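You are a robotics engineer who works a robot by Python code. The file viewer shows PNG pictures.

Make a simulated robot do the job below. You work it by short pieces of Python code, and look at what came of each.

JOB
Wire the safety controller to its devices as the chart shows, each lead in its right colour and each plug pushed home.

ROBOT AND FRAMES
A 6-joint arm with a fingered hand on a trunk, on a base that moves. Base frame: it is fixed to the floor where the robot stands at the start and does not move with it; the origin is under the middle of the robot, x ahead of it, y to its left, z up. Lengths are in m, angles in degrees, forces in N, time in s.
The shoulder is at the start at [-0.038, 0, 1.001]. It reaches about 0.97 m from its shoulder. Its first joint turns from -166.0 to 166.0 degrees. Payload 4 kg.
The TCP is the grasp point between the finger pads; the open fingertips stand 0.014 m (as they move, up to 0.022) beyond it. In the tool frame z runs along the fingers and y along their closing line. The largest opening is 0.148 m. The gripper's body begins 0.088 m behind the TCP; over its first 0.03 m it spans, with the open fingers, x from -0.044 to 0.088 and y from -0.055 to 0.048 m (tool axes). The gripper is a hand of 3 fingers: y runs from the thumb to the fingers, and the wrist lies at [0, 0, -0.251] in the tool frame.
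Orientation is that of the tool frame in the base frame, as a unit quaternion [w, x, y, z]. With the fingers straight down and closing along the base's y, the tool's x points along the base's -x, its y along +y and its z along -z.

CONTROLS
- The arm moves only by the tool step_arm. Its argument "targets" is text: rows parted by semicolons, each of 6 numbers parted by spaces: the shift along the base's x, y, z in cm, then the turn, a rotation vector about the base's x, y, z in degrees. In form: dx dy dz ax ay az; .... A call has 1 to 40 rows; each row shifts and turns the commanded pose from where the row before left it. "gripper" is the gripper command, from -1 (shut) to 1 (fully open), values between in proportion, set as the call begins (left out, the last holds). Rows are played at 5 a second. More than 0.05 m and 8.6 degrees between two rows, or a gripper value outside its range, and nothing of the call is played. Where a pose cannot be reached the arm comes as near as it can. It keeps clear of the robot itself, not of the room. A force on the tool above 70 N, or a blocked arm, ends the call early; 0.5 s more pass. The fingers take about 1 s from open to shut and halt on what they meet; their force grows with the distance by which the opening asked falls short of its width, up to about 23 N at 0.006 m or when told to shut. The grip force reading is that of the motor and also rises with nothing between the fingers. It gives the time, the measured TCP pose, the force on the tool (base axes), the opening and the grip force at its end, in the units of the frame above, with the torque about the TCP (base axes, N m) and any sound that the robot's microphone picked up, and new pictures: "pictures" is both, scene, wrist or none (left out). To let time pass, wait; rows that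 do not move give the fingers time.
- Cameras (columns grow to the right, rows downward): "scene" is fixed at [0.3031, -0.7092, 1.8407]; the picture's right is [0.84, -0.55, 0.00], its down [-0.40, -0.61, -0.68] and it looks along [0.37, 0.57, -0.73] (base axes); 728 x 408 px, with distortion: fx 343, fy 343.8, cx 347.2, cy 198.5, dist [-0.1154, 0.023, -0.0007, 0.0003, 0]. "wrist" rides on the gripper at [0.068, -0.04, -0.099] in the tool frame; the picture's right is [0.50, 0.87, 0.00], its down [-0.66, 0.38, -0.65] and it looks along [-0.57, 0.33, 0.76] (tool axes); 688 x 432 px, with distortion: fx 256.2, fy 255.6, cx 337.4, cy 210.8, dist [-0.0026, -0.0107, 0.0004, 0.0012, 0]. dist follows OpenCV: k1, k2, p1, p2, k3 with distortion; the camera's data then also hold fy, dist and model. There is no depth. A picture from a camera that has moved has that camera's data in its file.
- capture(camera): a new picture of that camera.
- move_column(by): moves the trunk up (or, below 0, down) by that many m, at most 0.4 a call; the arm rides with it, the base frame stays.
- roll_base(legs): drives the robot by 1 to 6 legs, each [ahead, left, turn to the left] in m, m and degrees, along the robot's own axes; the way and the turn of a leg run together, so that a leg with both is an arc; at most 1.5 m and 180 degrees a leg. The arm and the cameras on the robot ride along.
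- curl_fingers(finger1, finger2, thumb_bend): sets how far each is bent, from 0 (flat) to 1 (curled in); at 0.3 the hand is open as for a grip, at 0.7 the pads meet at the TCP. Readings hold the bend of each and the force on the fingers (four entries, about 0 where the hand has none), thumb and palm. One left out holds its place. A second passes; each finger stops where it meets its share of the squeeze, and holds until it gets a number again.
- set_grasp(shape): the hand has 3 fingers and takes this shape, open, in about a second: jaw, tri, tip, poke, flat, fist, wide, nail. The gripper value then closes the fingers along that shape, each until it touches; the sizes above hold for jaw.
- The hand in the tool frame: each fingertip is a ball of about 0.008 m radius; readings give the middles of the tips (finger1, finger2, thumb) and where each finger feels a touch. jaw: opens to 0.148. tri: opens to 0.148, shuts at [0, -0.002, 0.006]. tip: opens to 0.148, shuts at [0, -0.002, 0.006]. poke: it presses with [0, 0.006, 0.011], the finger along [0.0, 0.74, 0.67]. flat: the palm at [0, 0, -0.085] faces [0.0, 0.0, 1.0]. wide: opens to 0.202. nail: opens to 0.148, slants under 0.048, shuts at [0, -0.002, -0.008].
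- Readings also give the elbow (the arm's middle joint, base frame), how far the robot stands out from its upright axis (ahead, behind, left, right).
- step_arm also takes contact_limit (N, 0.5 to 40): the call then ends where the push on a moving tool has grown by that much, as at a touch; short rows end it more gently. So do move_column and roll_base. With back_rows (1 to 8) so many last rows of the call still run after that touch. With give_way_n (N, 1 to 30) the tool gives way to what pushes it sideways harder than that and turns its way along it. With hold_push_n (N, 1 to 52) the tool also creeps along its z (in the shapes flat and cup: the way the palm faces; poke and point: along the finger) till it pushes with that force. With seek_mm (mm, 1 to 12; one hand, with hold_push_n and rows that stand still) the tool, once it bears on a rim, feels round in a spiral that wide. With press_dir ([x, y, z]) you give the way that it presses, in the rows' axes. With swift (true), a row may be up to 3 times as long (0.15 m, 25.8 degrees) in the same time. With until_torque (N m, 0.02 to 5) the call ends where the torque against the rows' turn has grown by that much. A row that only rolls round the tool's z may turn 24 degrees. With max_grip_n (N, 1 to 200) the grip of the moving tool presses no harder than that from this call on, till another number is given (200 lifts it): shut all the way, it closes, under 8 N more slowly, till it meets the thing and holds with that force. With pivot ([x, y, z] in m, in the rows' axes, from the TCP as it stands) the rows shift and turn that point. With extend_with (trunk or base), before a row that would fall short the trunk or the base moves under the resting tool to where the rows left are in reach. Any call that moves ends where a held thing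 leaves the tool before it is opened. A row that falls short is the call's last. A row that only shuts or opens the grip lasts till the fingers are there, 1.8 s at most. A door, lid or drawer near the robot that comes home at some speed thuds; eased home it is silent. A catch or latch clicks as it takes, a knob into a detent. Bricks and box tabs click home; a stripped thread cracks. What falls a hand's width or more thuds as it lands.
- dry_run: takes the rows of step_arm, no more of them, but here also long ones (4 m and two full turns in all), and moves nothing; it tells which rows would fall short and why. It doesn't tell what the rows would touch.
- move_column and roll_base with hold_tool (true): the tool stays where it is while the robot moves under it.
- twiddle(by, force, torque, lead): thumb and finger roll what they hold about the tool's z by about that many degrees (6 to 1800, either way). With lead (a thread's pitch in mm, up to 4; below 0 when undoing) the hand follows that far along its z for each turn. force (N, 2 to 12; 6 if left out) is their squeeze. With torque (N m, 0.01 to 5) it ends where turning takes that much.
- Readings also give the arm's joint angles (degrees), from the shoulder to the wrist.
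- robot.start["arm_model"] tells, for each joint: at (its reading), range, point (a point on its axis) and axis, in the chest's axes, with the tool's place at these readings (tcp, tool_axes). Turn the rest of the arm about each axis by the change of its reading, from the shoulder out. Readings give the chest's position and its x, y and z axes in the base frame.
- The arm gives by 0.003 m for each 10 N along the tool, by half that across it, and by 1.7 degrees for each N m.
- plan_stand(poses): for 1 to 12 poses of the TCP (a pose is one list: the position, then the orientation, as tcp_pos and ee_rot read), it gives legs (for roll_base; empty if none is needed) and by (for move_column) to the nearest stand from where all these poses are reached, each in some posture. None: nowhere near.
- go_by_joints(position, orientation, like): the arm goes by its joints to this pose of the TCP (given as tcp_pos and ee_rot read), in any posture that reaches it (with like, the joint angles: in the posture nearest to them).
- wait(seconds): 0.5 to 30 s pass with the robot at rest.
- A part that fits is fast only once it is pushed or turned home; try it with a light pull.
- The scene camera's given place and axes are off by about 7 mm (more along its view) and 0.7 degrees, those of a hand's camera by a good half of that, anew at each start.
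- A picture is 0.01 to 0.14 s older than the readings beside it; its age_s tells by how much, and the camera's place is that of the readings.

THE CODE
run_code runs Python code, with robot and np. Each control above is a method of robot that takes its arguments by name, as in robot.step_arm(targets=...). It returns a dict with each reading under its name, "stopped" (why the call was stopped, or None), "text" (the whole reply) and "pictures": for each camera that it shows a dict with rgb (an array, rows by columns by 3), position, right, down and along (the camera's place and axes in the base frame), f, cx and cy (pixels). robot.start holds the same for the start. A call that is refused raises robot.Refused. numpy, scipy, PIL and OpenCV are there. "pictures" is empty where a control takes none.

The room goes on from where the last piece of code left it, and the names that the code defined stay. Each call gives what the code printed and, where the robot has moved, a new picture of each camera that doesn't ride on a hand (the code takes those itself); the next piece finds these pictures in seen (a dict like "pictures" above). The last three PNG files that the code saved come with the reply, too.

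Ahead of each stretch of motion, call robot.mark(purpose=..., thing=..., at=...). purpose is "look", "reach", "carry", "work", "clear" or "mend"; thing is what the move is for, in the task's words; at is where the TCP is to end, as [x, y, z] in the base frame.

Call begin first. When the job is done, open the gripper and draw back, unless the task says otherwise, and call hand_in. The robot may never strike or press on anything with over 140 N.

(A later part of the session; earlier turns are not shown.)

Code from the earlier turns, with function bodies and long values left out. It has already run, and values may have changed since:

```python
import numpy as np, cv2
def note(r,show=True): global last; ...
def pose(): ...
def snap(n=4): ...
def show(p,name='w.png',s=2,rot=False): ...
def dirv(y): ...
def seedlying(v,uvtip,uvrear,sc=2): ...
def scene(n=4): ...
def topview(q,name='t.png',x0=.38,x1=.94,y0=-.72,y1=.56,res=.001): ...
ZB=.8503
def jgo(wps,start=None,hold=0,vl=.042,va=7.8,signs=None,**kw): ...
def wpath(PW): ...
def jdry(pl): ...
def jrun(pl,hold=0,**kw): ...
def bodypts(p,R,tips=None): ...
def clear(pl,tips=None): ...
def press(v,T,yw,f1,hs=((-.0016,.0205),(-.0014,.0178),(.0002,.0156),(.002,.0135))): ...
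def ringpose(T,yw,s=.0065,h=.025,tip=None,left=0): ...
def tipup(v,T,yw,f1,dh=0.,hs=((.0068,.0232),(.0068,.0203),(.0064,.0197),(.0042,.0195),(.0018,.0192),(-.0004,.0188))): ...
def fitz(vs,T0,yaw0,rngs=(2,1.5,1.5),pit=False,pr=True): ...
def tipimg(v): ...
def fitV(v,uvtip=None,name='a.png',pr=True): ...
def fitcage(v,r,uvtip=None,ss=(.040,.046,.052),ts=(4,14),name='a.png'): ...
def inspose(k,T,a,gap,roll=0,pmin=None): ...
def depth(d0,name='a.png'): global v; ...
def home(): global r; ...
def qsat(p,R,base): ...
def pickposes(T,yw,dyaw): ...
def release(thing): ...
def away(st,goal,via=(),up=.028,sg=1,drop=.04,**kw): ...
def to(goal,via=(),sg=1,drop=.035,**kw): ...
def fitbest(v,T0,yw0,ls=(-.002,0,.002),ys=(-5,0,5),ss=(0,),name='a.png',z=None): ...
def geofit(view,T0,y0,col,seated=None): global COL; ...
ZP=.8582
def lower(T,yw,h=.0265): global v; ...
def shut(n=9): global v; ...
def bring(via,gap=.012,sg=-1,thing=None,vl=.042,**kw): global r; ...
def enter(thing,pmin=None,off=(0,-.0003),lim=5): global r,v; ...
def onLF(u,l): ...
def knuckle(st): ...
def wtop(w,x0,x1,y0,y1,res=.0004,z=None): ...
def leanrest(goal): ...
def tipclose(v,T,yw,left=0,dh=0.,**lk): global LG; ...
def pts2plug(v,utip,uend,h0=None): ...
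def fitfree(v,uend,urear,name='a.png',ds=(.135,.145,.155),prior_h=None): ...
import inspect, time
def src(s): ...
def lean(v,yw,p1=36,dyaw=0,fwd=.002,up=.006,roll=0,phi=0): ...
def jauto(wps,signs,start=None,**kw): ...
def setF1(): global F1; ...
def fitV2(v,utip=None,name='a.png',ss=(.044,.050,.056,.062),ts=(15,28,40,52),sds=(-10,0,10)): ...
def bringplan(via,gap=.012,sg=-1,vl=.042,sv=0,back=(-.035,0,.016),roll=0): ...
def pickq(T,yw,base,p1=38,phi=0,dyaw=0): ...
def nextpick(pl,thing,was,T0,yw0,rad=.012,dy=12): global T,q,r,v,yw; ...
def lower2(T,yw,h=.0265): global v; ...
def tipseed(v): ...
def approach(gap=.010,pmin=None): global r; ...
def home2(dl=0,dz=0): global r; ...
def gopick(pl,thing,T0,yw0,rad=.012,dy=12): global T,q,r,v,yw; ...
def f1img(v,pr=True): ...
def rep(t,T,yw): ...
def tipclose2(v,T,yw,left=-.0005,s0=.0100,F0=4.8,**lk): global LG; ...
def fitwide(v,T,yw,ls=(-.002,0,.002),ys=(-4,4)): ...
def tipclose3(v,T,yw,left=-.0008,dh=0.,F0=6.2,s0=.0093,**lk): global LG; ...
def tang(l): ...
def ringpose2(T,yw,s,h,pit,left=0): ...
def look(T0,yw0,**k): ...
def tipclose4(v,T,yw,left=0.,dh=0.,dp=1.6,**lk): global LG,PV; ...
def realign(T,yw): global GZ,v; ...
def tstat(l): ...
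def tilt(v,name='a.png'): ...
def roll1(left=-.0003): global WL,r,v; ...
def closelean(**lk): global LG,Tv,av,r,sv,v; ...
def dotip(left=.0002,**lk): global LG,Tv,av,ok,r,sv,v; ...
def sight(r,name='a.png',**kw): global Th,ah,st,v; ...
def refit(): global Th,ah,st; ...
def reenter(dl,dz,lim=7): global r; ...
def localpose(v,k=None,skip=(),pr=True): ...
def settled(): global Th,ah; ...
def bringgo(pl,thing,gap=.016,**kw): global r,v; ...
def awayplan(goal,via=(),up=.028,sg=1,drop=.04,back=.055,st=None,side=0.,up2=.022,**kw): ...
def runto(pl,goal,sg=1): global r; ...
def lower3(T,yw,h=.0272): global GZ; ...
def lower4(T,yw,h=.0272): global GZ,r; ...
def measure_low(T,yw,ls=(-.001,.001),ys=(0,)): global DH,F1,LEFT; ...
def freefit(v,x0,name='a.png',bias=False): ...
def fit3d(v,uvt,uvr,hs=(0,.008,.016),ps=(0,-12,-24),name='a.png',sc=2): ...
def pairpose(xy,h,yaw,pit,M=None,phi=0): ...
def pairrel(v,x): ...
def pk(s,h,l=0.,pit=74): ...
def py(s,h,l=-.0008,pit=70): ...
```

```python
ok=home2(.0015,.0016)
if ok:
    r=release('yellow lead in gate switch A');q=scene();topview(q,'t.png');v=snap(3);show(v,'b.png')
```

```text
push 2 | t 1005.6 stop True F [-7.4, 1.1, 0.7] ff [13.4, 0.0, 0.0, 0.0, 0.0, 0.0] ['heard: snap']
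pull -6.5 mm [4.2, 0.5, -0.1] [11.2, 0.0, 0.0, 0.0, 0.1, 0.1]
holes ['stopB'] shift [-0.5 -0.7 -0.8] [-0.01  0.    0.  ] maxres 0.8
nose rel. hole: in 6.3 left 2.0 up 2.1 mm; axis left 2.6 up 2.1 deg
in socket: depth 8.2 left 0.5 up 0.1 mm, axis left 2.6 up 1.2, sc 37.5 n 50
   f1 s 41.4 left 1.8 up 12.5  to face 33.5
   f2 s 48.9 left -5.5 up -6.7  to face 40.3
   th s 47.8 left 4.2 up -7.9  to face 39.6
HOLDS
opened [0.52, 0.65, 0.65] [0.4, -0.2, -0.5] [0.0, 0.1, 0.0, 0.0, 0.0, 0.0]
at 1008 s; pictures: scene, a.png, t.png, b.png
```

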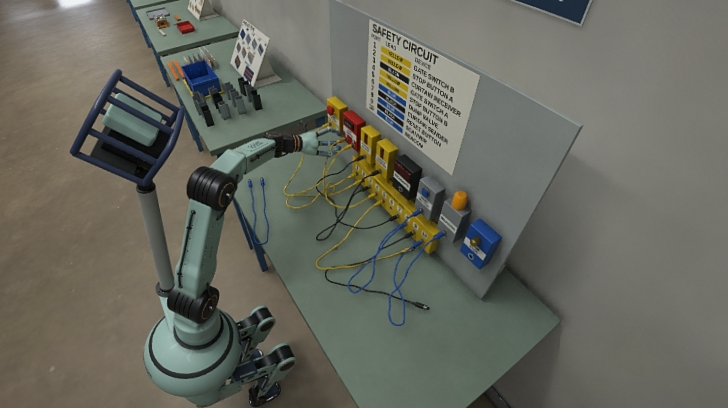

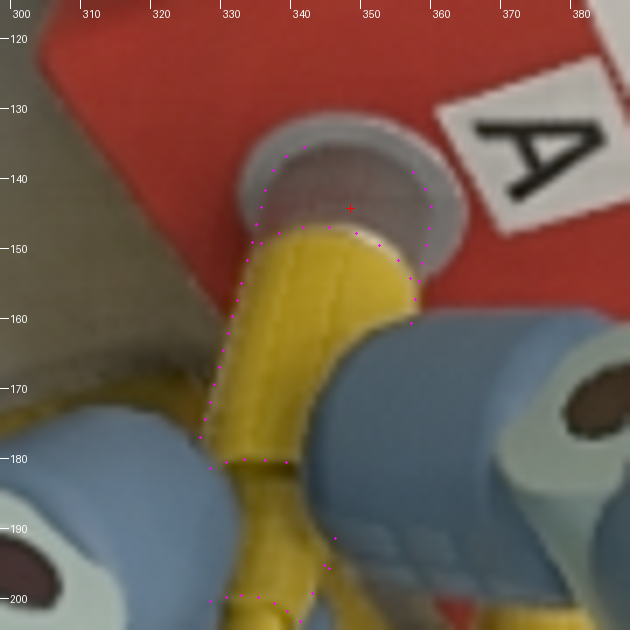

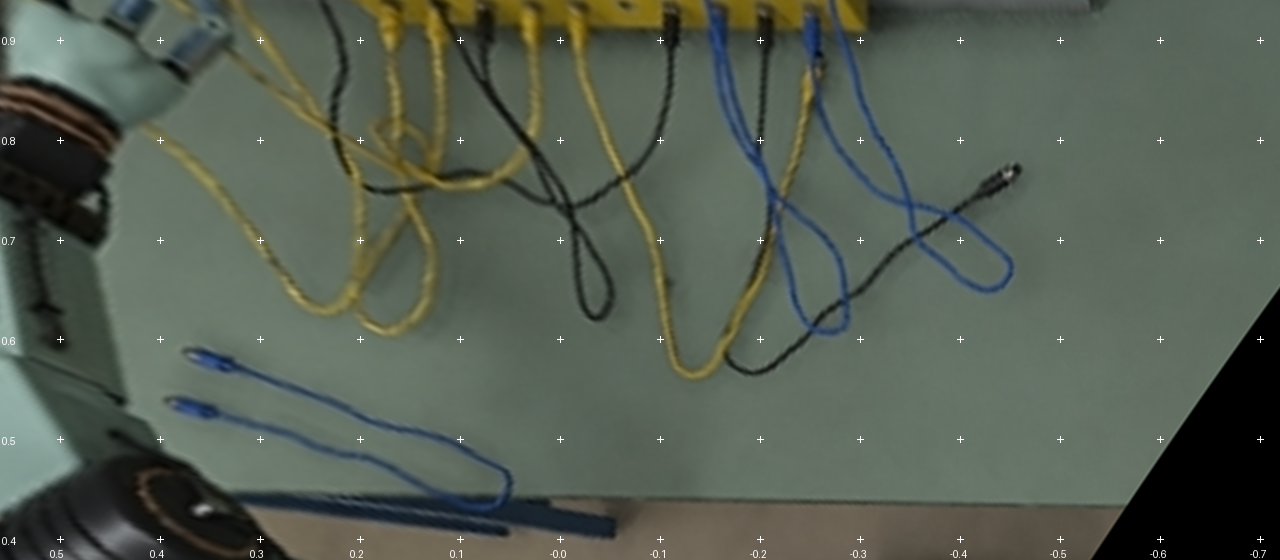

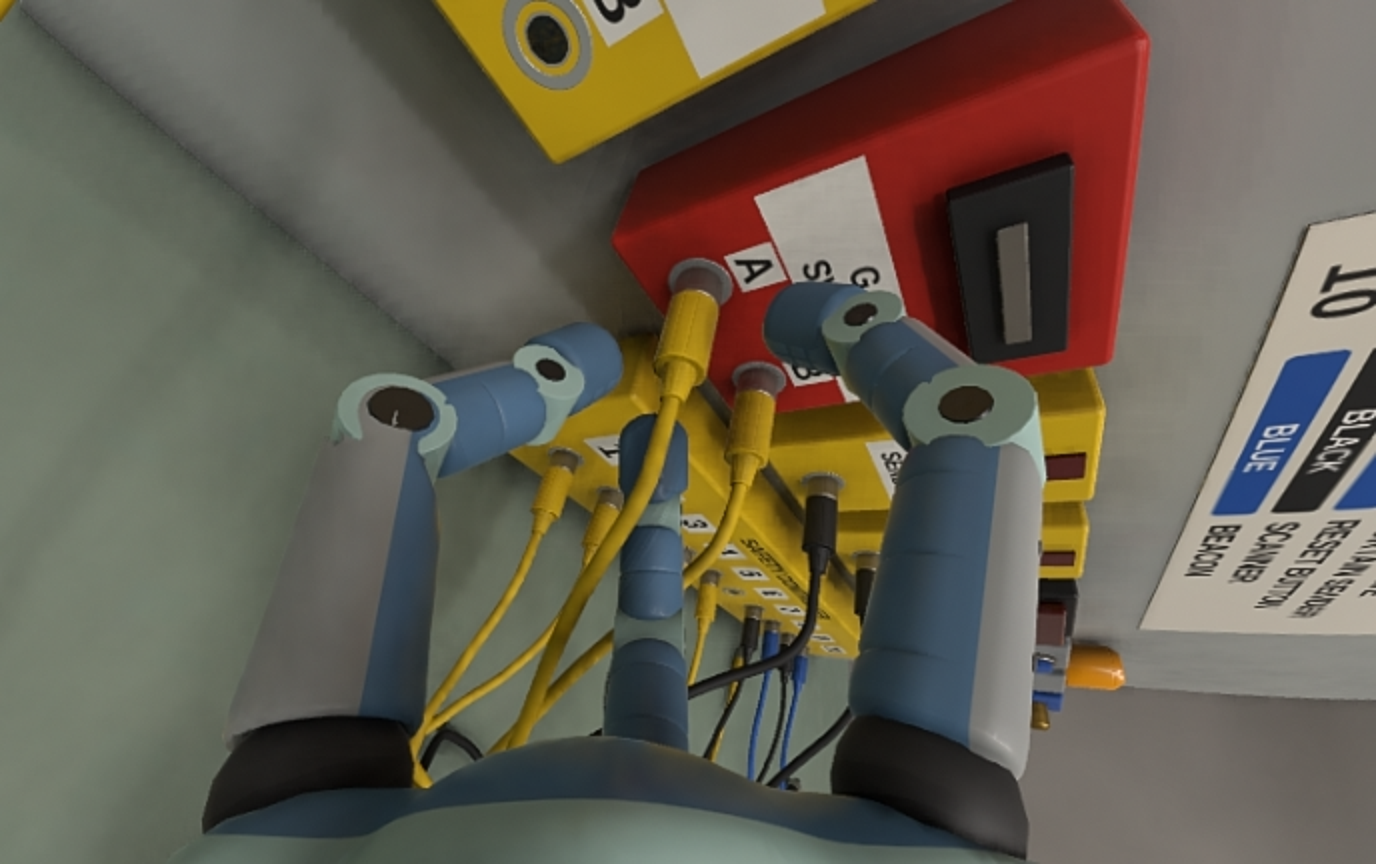

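```python
COL='blue';T0=np.array([.5912,.3766,ZP]);yw0=71.5;b=(.1926,-.0435)
print(pickq(T0,yw0,b,35,0))
goal=ringpose(T0,yw0,s=.009,h=.040)
pl=awayplan(goal,via=[[0.68,0.25,1.09]],drop=.055,back=.06,up=.03,up2=.022,side=0.004)
```

```text
([[-47, 14, 88, -8, 62, 37]], [[-31, 0, 125, 91, 28, -63], [-31, 0, 125, -89, -28, 117]])
rows 18 q end [-47.  12.  86.  -8.  65.  37.] J4 [86, 83, 75, 68, 60, 52, 50, 50, 46, 39, 32, 26, 19, 13, 7, 1, -5, -8] J5 [-46, -41, -34, -27, -19, -11, -3, 5, 13, 20, 26, 33, 39, 45, 51, 57, 63, 65] J6 range -22.0 37.0 pitch [17, 15, 14, 14, 14, 16, 19, 22, 27, 32, 38, 44, 50, 57, 64, 71, 79, 82]
max x [0.882, 0.861, 0.835, 0.807, 0.779, 0.751, 0.723, 0.7, 0.684, 0.669, 0.655, 0.644, 0.635, 0.627, 0.622, 0.62, 0.622, 0.622] 
lowest mm [174, 191, 201, 205, 207, 209, 209, 202, 185, 164, 145, 126, 108, 91, 72, 53, 32, 23]
[[0.853, 0.2, 1.054], [0.832, 0.202, 1.072], [0.807, 0.205, 1.082], [0.781, 0.212, 1.087], [0.753, 0.222, 1.088], [0.724, 0.233, 1.089], [0.696, 0.245, 1.087], [0.673, 0.256, 1.076], [0.656, 0.267, 1.057], [0.641, 0.278, 1.037], [0.627, 0.289, 1.017], [0.613, 0.299, 0.999], [0.6, 0.308, 0.98], [0.587, 0.318, 0.963], [0.578, 0.324, 0.944], [0.575, 0.327, 0.923], [0.575, 0.327, 0.902], [0.575, 0.327, 0.891]]
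at 1008 s; pictures: scene
```

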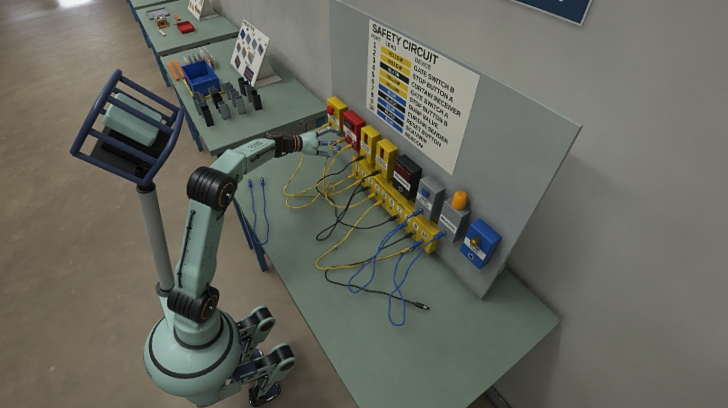

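```python
robot.mark(purpose='reach',thing='blue lead for port 6',at=list(map(float,goal[0])))
r=runto(pl,goal);setF1()
if not r['stopped']:
    v=snap(3);T,yw=fitwide(v,T0,yw0,ls=(-.003,0,.003),ys=(-3,3));show(v,'b.png')
```

```text
moved | t 1011.6 None err mm 1.7 deg 0.5 q [-47.0, 12.4, 0.0, 86.6, -7.9, 65.0, 37.4] F [-0.5, -0.4, -1.0] ff [0.0, 0.1, 0.0, 0.0, 0.0, 0.0] []
plug tip [0.5894 0.376 ] yaw 71.4 73 72 sc [66, 66, 66, 66, 66, 66]
plug tip [0.5894 0.3761] yaw 71.4 73 72 sc [66, 66, 66, 59, 44]
at 1012 s; pictures: scene, a.png, b.png
```

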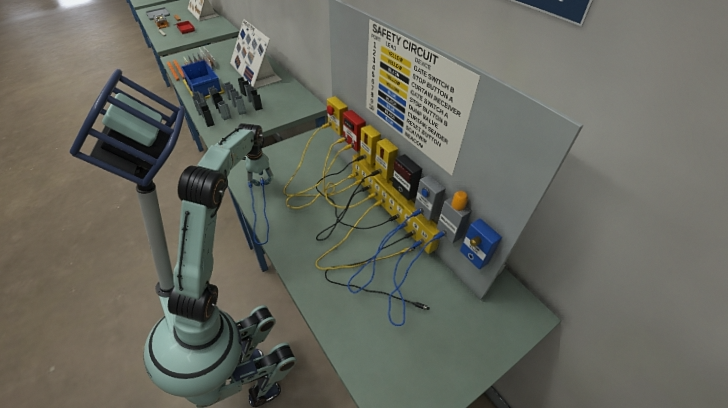

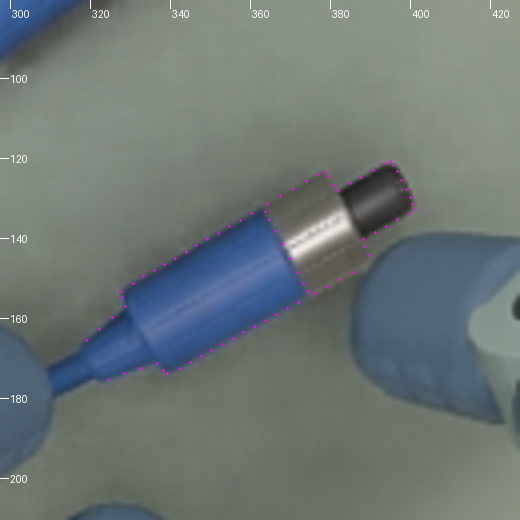

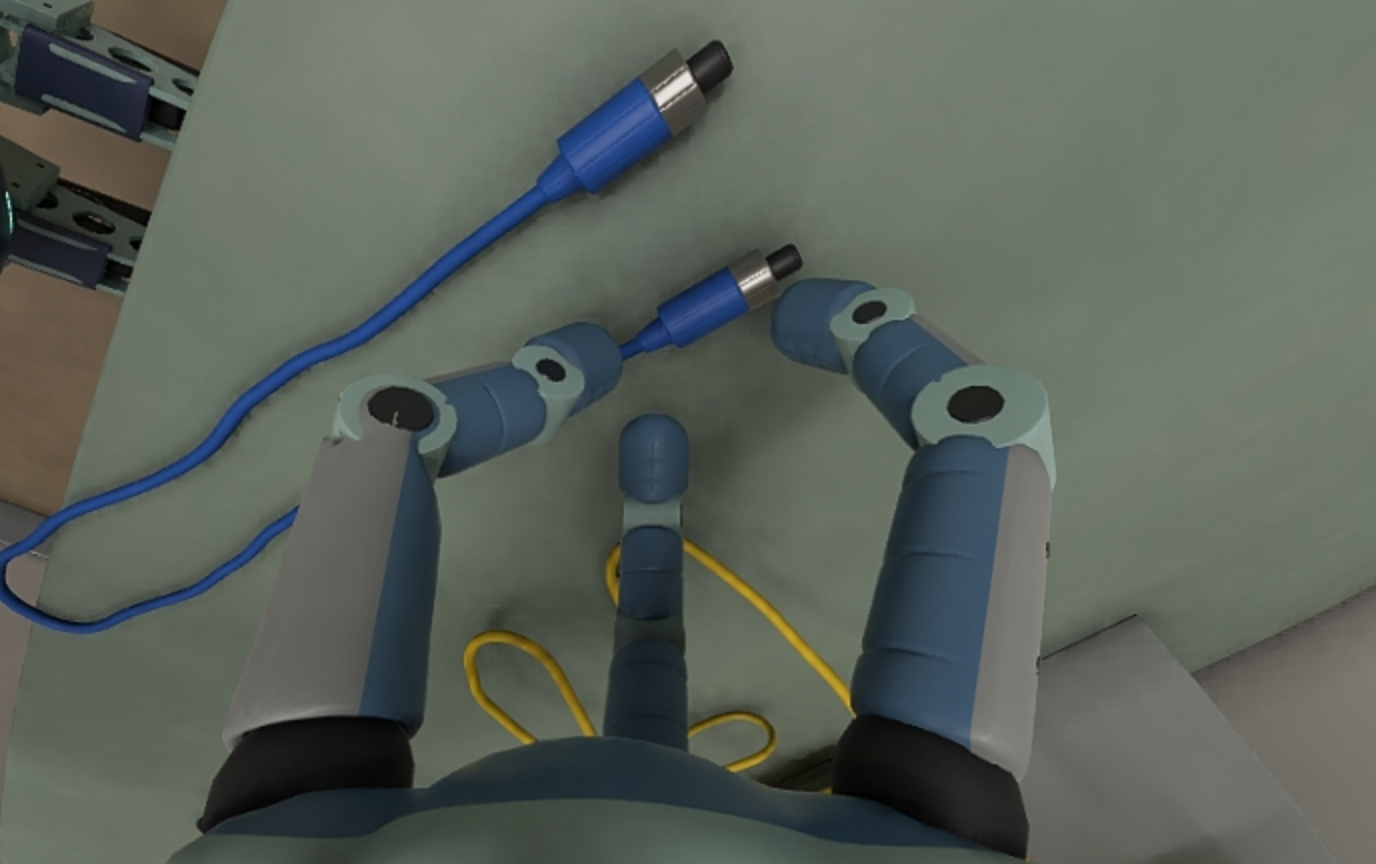

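```python
T,yw=lower3(T,yw)
```

```text
plug tip [0.5889 0.376 ] yaw 71.2 59 58 sc [54, 54, 54, 53, 37, 37]
plug tip [0.5889 0.376 ] yaw 71.3 59 58 sc [54, 54, 54, 44, 37]
f1 s 9.6 left 0.8 up 19.1
f2 s 60.7 left -14.6 up 13.2
th s 60.6 left 15.5 up 12.7
tip [0.5888 0.376  0.8583] yaw 71.3 pitch -0.0 59 58 bias [-0.07]
f1 from picture r 43.4 left 0.3 (reading 42.8 0.5) score 4.6
z offset 0.2 fitz 0.1 -> dh -0.4 F1 42.5
-> DH -1.1 LEFT -0.8
at 1012 s; pictures: scene, a.png, b.png
```

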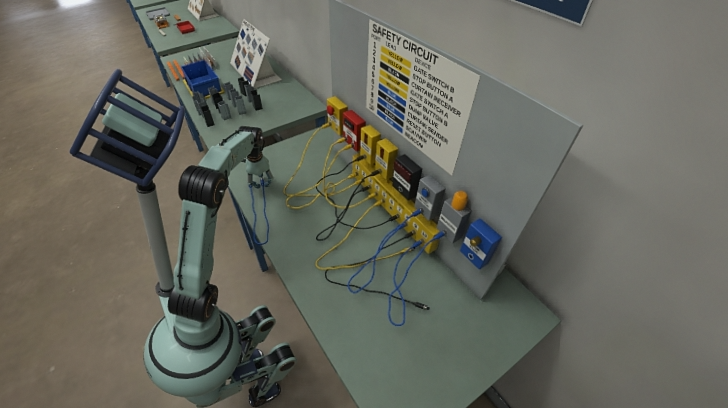

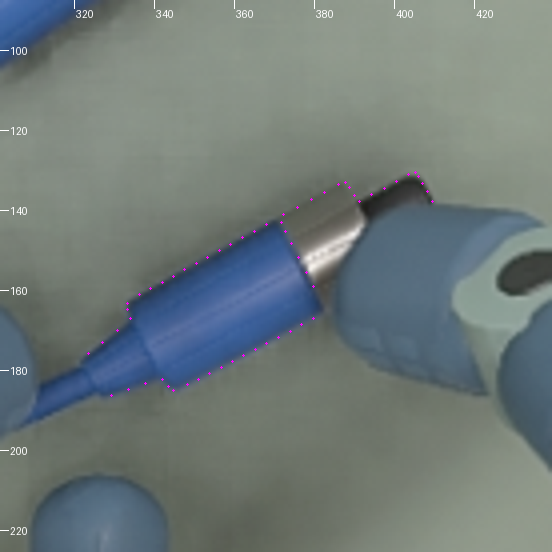

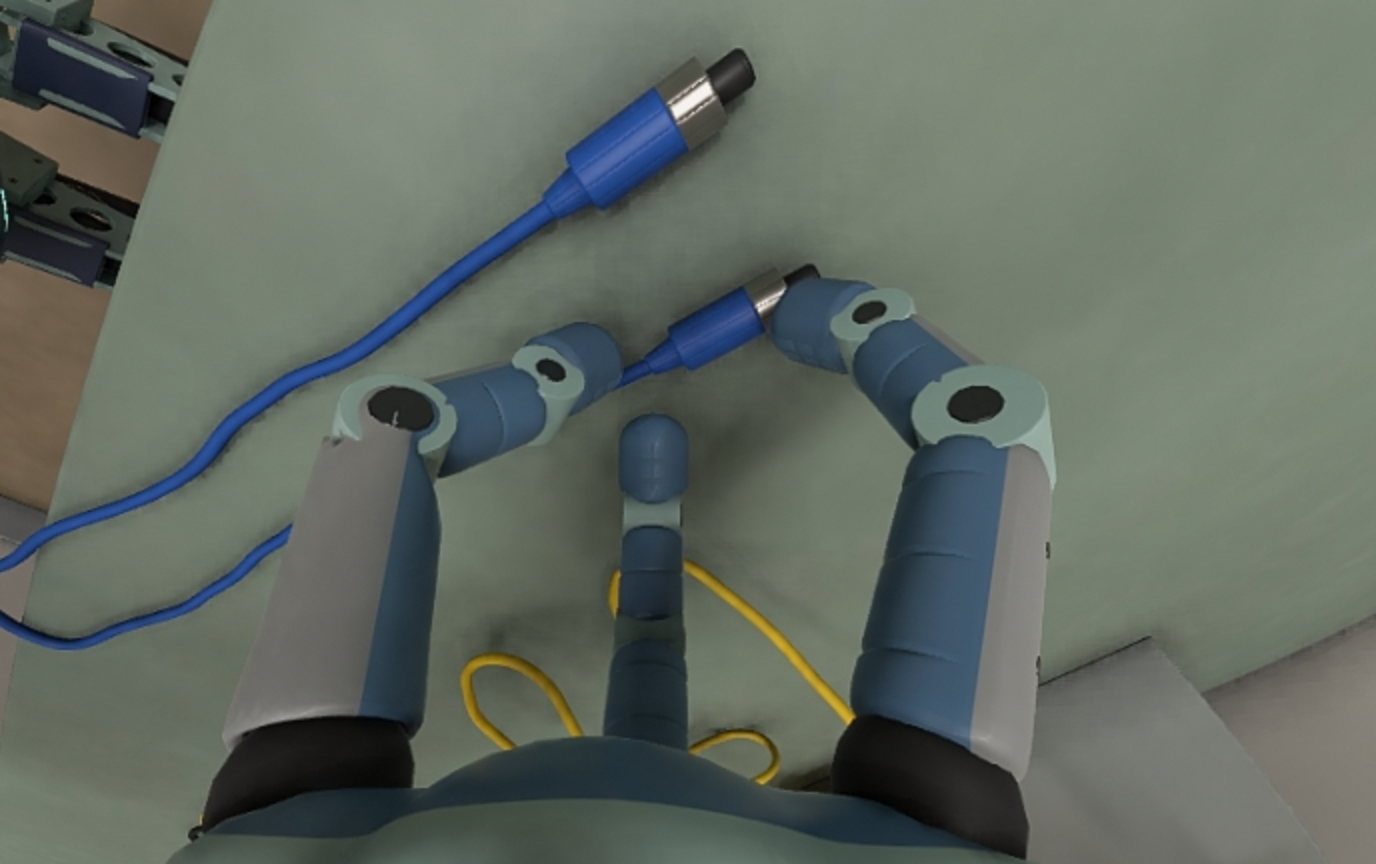

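```python
dotip(left=LEFT,p1=35,phi=0,up=.007,fwd=0.)
```

```text
n 13 q end [-31.  -1. 126.  91.  28. -64.] min [-47.  -1.  88.  -8.  24. -64.] max [-31.  14. 126.  91.  63.  37.] maxstep [ 3.  4.  6. 26.  9. 26.] err 0.000
dry: every row is in reach
1013.7 [5.5, 0.0, 0.1, 0.0, 0.1, 0.0] h [19.7 12.1 11.7] s 4.4 l -2.2 back 15 left -7 d 6.0
1015.1 [5.9, 5.9, 0.0, 0.0, 7.3, 0.0] h [17.7  9.  13.3] s -1.3 l 1.4 back -6 left -6 d 7.9
False
at 1015 s; pictures: scene, b.png
```

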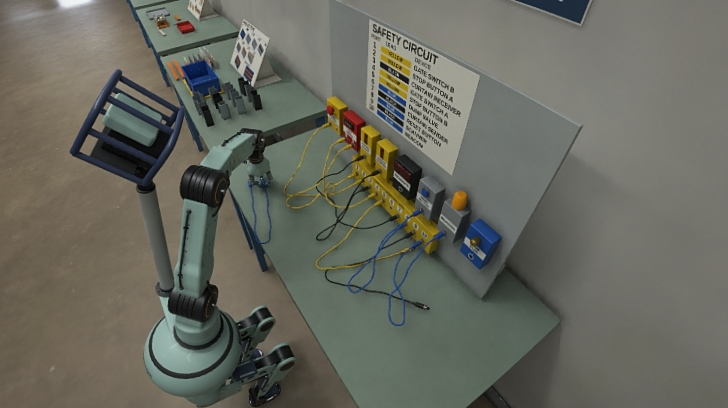

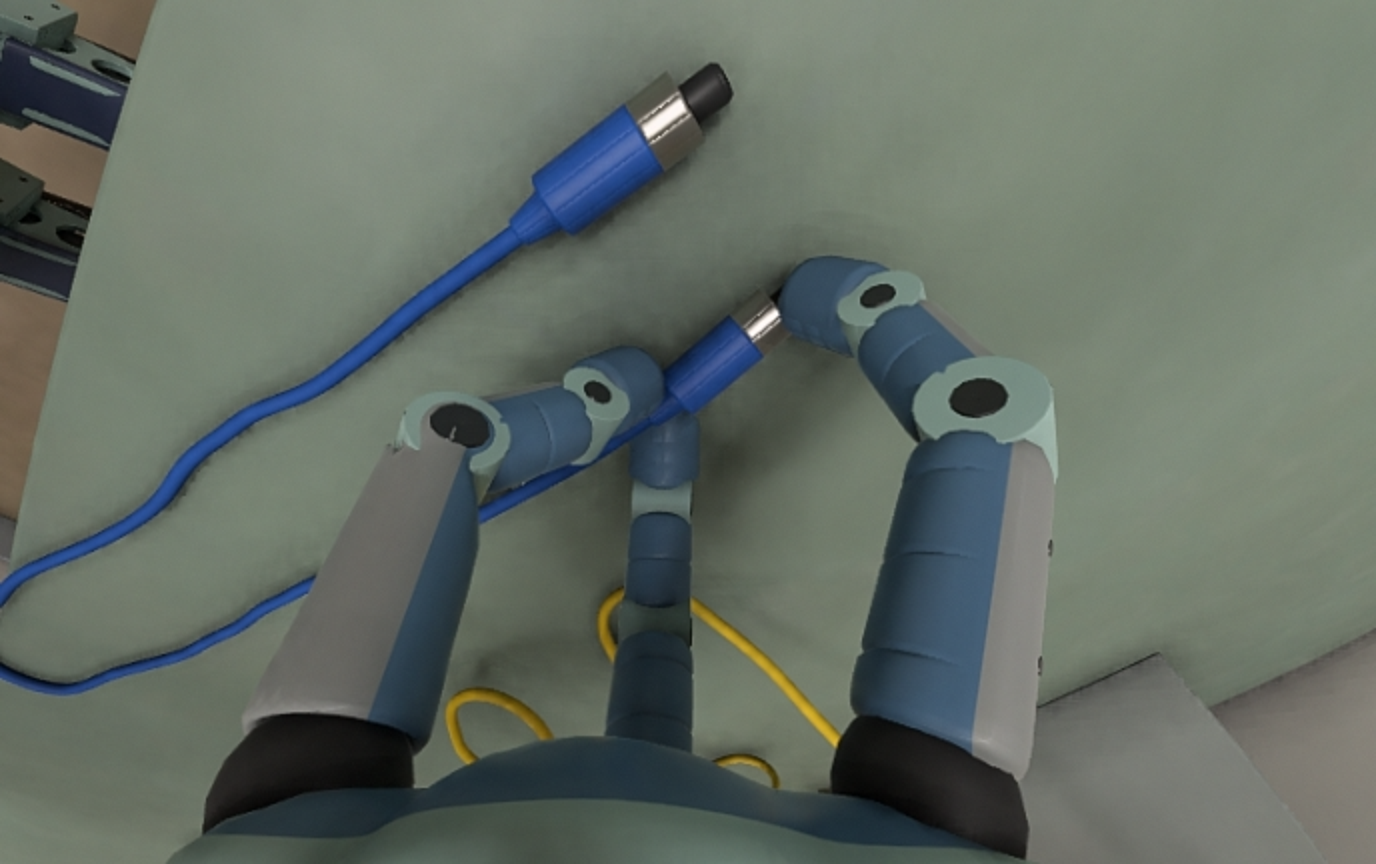

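```python
v=snap(2);xb=fit3d(v,(795,290),(652,420),hs=(-.003,0),ps=(0,-8,-16));pairrel(v,xb)
```

```text
sc 40.8 [0.5889 0.377  0.8537] h 3.4 yaw 78.1 pitch -11.4
sc 40.8 [0.5889 0.377  0.8537] h 3.4 yaw 78.1 pitch -11.4
sc 40.8 [0.5889 0.377  0.8537] h 3.4 yaw 78.1 pitch -11.3
sc 40.7 [0.5889 0.377  0.8537] h 3.4 yaw 78.1 pitch -11.3
f1 s 2.3 left 1.4 up 12.6  h 16.1
f2 s 52.2 left -7.5 up -6.2  h 7.6
th s 49.2 left 9.5 up -1.3  h 11.9
at 1015 s; pictures: a.png
```

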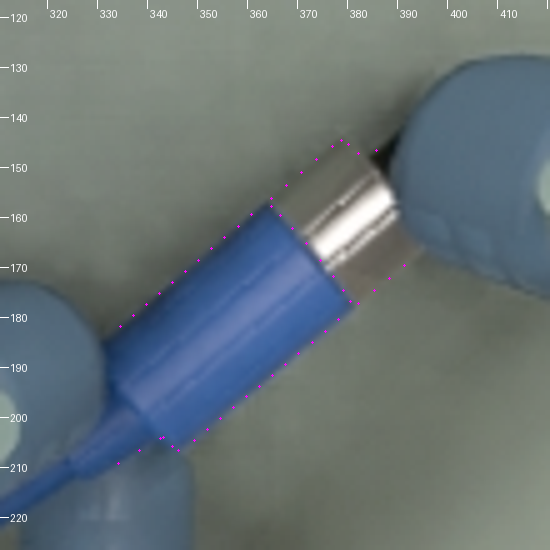

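```python
robot.mark(purpose='mend',thing='blue lead for port 6',at=list(map(float,pose()[0])))
r1=note(robot.curl_fingers(finger2=.66,thumb_bend=.66),False);v1=snap(1)
ok=r1['finger forces'][0]>.8
if ok: r=note(robot.curl_fingers(finger2=.715,thumb_bend=.715),False);ok=max(r['finger forces'][1],r['finger forces'][4])<2.5
lk=dict(p1=35,phi=0,up=.007,fwd=0.)
if ok:
    pl=lean(pose(),yw+3,**lk);LG=pl[0][-1];r2=jrun(pl)
    if r2['stopped'] and 'left the tool' in r2['stopped'] and jgo.ang>12: r2=jrun(leanrest(LG))
v=snap(3);show(v,'b.png');show(v1,'c.png');tstat(r1);tstat(r);print(ok)
if ok: Tv,av,sv=fitV2(v,ss=(.046,.053,.06),ts=(16,28,40),sds=(-6,6))
```

```text
1016.4 [0.0, 0.1, 0.0, 0.0, 0.1, 0.1] h [18.3 10.6 12.2] s -0.3 l 3.5 None
1015.1 [5.9, 5.9, 0.0, 0.0, 7.3, 0.0] h [17.7  9.  13.3] s -1.3 l 1.4 back -6 left -6 d 7.9
False
at 1016 s; pictures: scene, b.png, c.png
```

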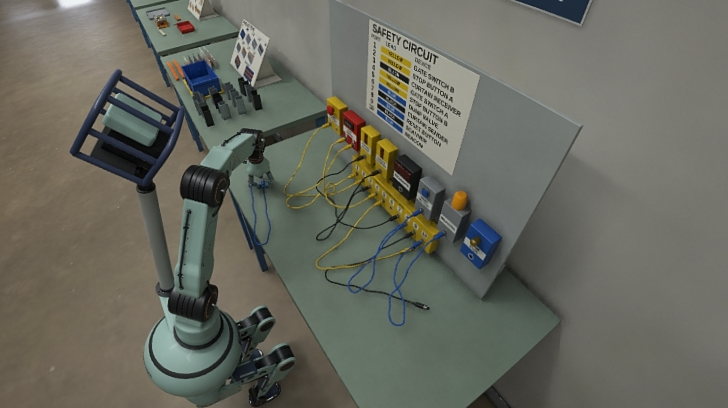

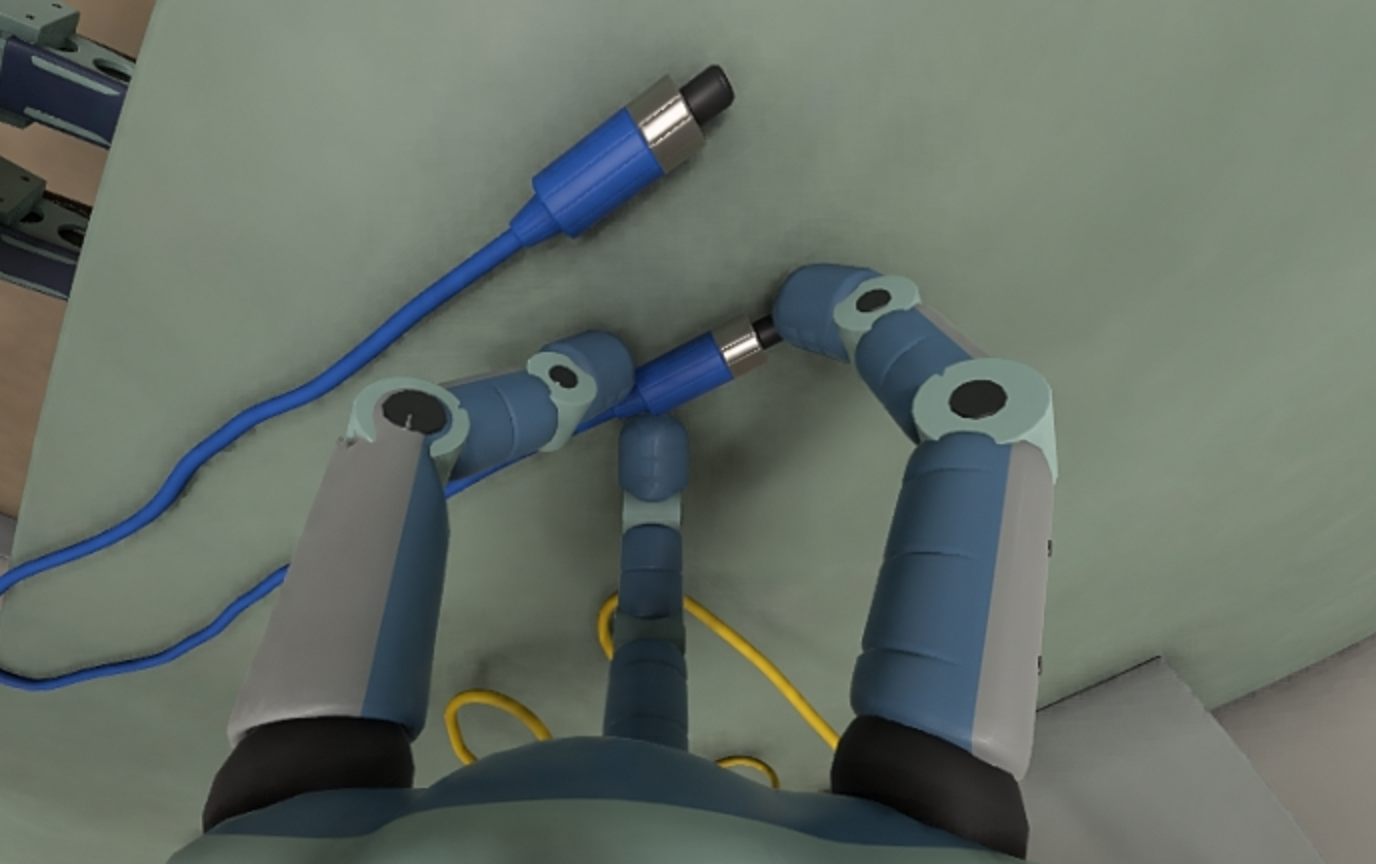

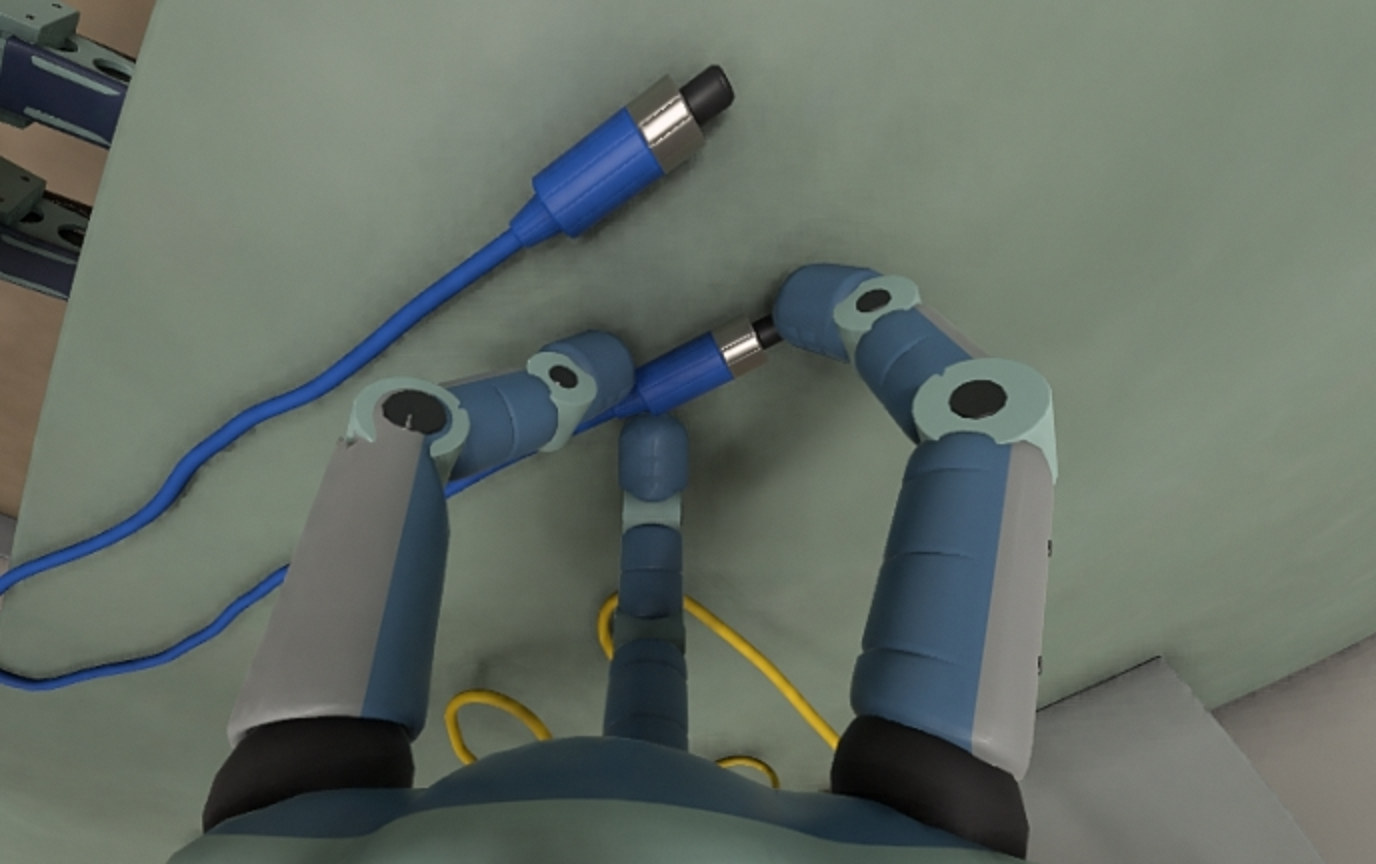

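```python
s_=inspect.getsource(dotip).replace('a[0]<13 and','a[0]<19 and');exec(s_);DOTIP=s_
a_,y_=seedlying(v,(724,357),(612,415));T=a_+dirv(y_)*.018;print(T,y_)
T,yw=realign(T,y_)
```

```text
[0.58976217 0.36899445 0.8582    ] 70.20439917830899
[0.51, 0.65, 0.65] [[0.0375, 0.0224, 0.0062], [-0.015, 0.0083, 0.0062], [0.0003, -0.0167, 0.006]]
plug tip [0.5904 0.3692] yaw 68.5 51 51 sc [48, 48, 48, 48, 48, 48]
plug tip [0.5904 0.3691] yaw 68.4 50 50 sc [48, 48, 48, 35, 32]
plug tip [0.5905 0.3685] yaw 68.7 58 57 sc [54, 54, 54, 54, 54, 54]
plug tip [0.5905 0.3686] yaw 68.7 57 56 sc [54, 54, 54, 43, 32]
f1 s 10.1 left -0.4 up 20.3
f2 s 61.7 left -14.7 up 13.6
th s 60.9 left 14.6 up 13.9
tip [0.5902 0.3687 0.8587] yaw 68.7 pitch -0.0 58 57 bias [-0.09]
f1 from picture r 44.0 left 0.9 (reading 43.2 -0.2) score 4.6
z offset 0.8 fitz 0.5 -> dh -0.1 F1 43.0
-> DH -0.7 LEFT -0.7
at 1019 s; pictures: scene, a.png, b.png
```

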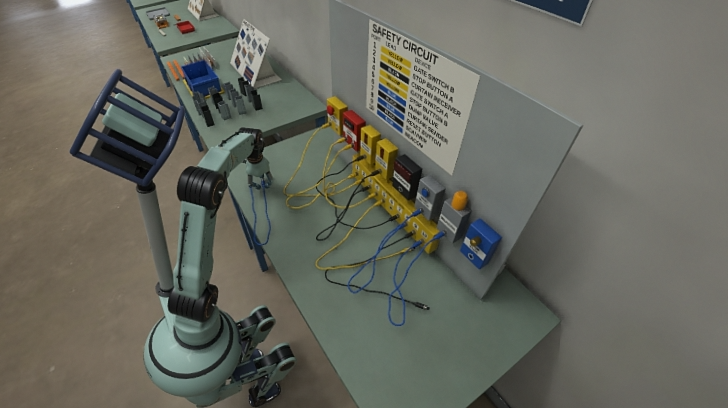

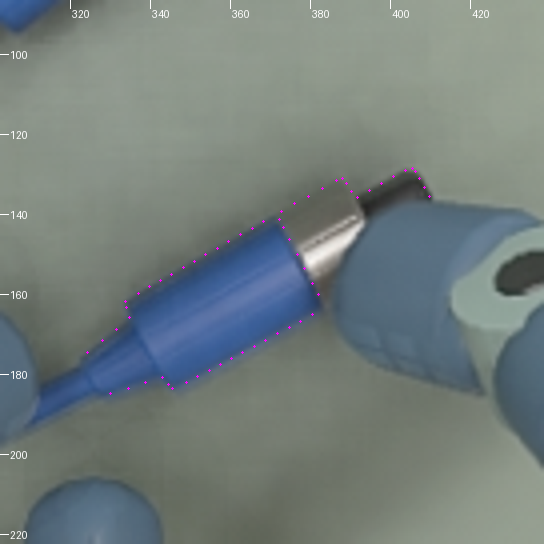

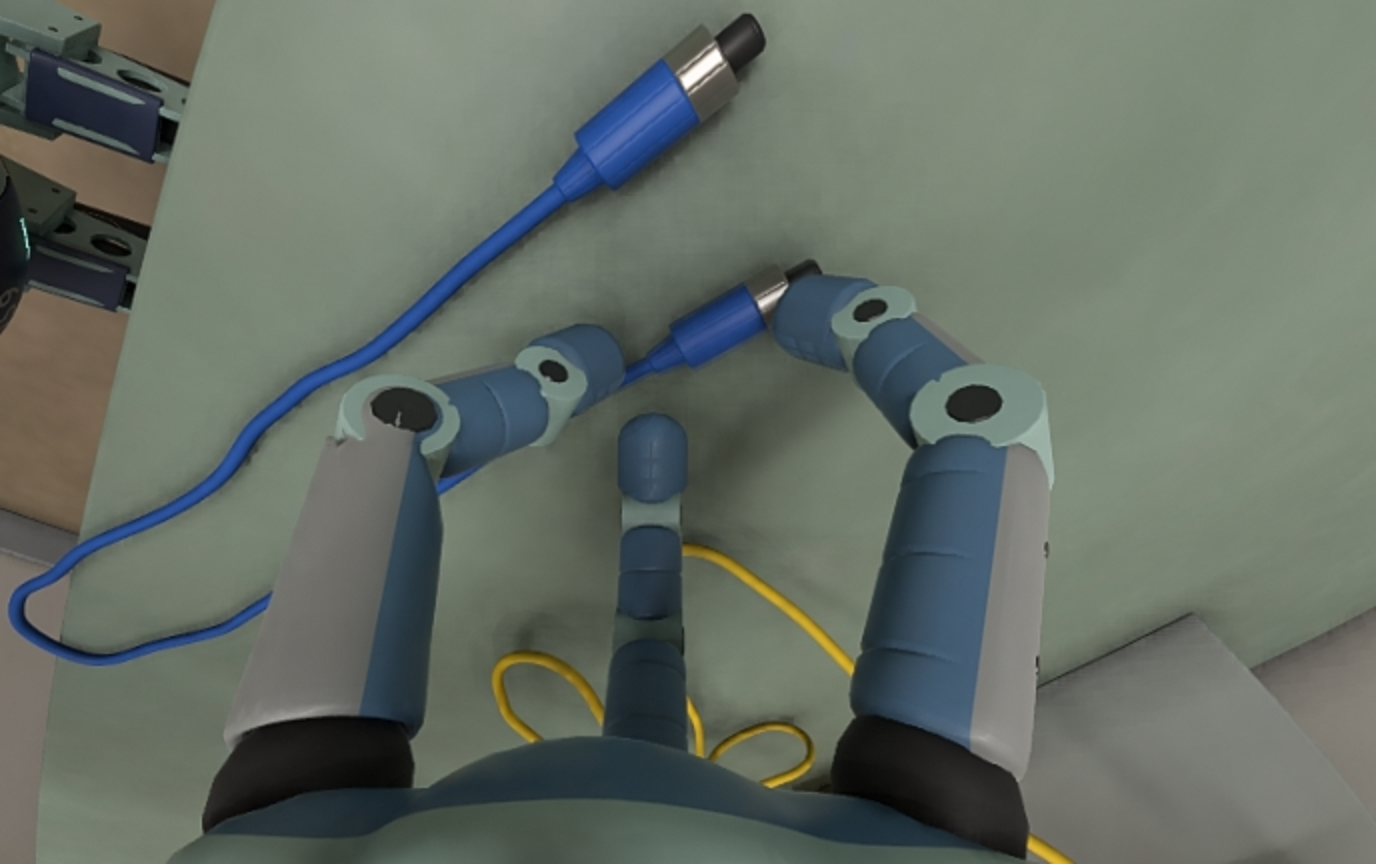

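```python
dotip(left=-.0010,p1=35,phi=0,up=.007,fwd=0.)
```

```text
n 14 q end [-31.  -2. 127.  95.  26. -66.] min [-46.  -2.  90.  -8.  21. -66.] max [-31.  13. 127.  95.  63.  40.] maxstep [ 3.  4.  6. 28.  9. 29.] err 0.000
dry: every row is in reach
moved | t 1024.9 None err mm 3.4 deg 0.6 q [-31.6, -2.0, 0.0, 127.1, 95.5, 24.9, -66.3] F [-0.2, 0.2, -0.4] ff [0.0, 0.1, 0.1, 0.0, 0.0, 0.0] []
1021.1 [5.5, 0.0, 0.1, 0.0, 0.0, 0.0] h [19.3 13.  13.3] s 2.1 l 1.9 back 34 left -12 d 4.9
1022.5 [2.9, 0.0, 0.1, 0.0, 0.0, 0.0] h [18.7 13.3 13.1] s 4.1 l 2.3 back 15 left -13 d 5.5
True
in V: s 51.2 left 0.5 above 9.7 tilt 24.9 side 1.6 low 13.4 world pitch -10 sc [79, 79, 79, 79, 79]
at 1025 s; pictures: scene, b.png, a.png
```

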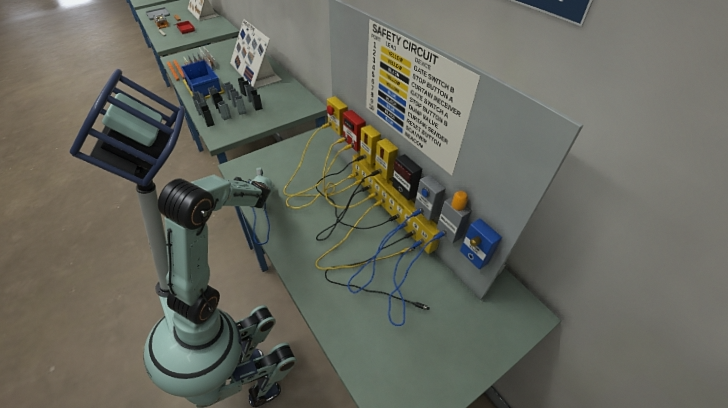

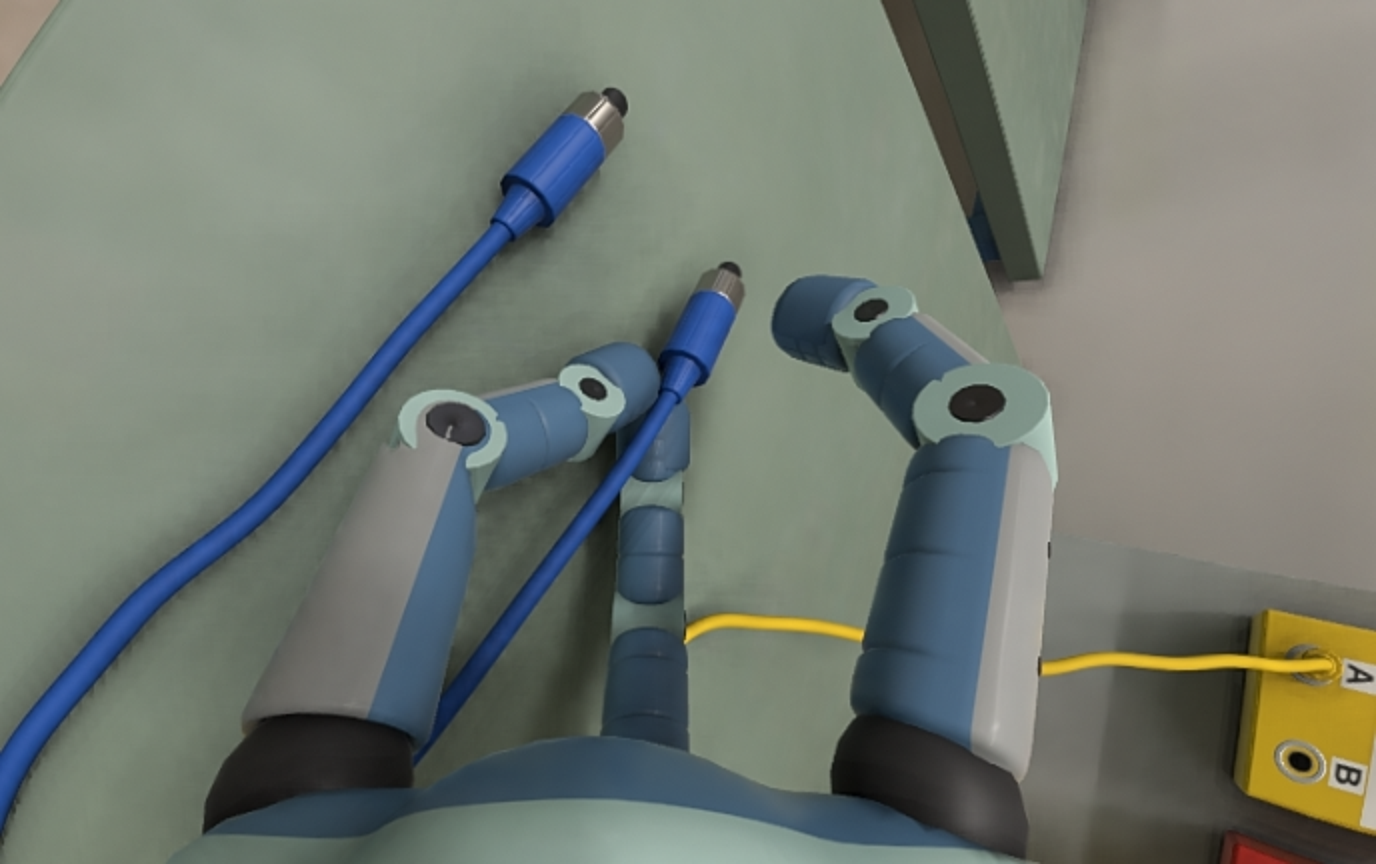

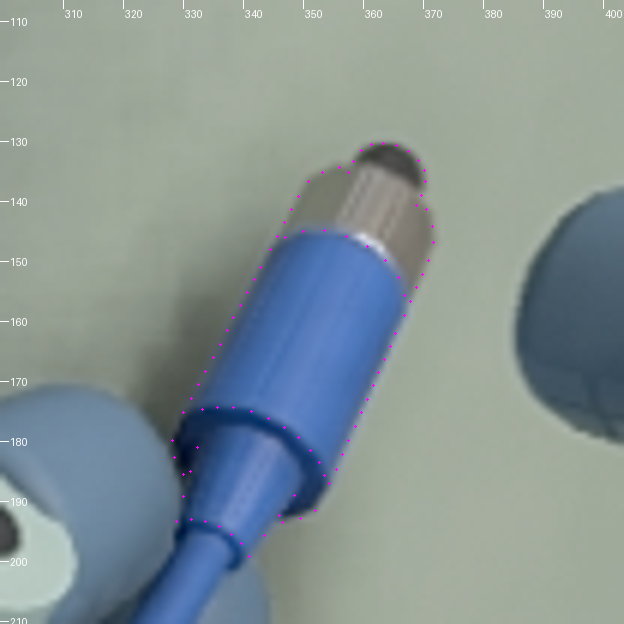

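```python
r=shut(12);Th,ah=fitcage(v,r,ss=(.046,.050,.054),ts=(2,12))
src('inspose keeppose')
k='6'
for ro in(0,15,-15):
    g=inspose(k,Th,ah,-.008,ro,pmin=8);X,rr=bodypts(*g,v['tips']);print(ro,'cam',(g[0]+g[1]@np.array([.068,-.04,-.099])).round(3),'low',round((X[:,2]-rr).min()-ZB,4),'knuckles',X[13].round(3),X[22].round(3),qsat(*g,(.1926,-.0435)))
```

```text
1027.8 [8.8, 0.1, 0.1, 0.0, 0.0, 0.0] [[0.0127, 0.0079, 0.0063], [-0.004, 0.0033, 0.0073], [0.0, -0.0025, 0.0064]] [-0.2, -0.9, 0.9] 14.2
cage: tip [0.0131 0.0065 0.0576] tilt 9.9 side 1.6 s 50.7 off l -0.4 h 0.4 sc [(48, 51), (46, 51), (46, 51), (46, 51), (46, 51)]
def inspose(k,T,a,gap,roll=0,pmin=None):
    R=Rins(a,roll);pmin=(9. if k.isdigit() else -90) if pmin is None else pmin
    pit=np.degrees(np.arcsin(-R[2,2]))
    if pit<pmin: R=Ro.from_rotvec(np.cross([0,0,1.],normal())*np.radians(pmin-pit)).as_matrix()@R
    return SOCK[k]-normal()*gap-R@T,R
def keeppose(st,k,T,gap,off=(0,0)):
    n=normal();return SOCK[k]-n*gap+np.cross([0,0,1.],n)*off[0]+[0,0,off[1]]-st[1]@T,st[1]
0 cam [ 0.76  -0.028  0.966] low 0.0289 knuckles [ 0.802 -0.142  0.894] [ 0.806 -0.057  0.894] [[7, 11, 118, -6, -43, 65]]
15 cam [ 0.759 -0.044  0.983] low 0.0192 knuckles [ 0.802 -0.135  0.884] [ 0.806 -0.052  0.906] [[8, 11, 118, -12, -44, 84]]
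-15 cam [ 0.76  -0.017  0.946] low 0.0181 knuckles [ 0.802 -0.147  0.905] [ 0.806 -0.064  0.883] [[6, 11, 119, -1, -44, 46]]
at 1028 s; pictures: scene, b.png, a.png
```

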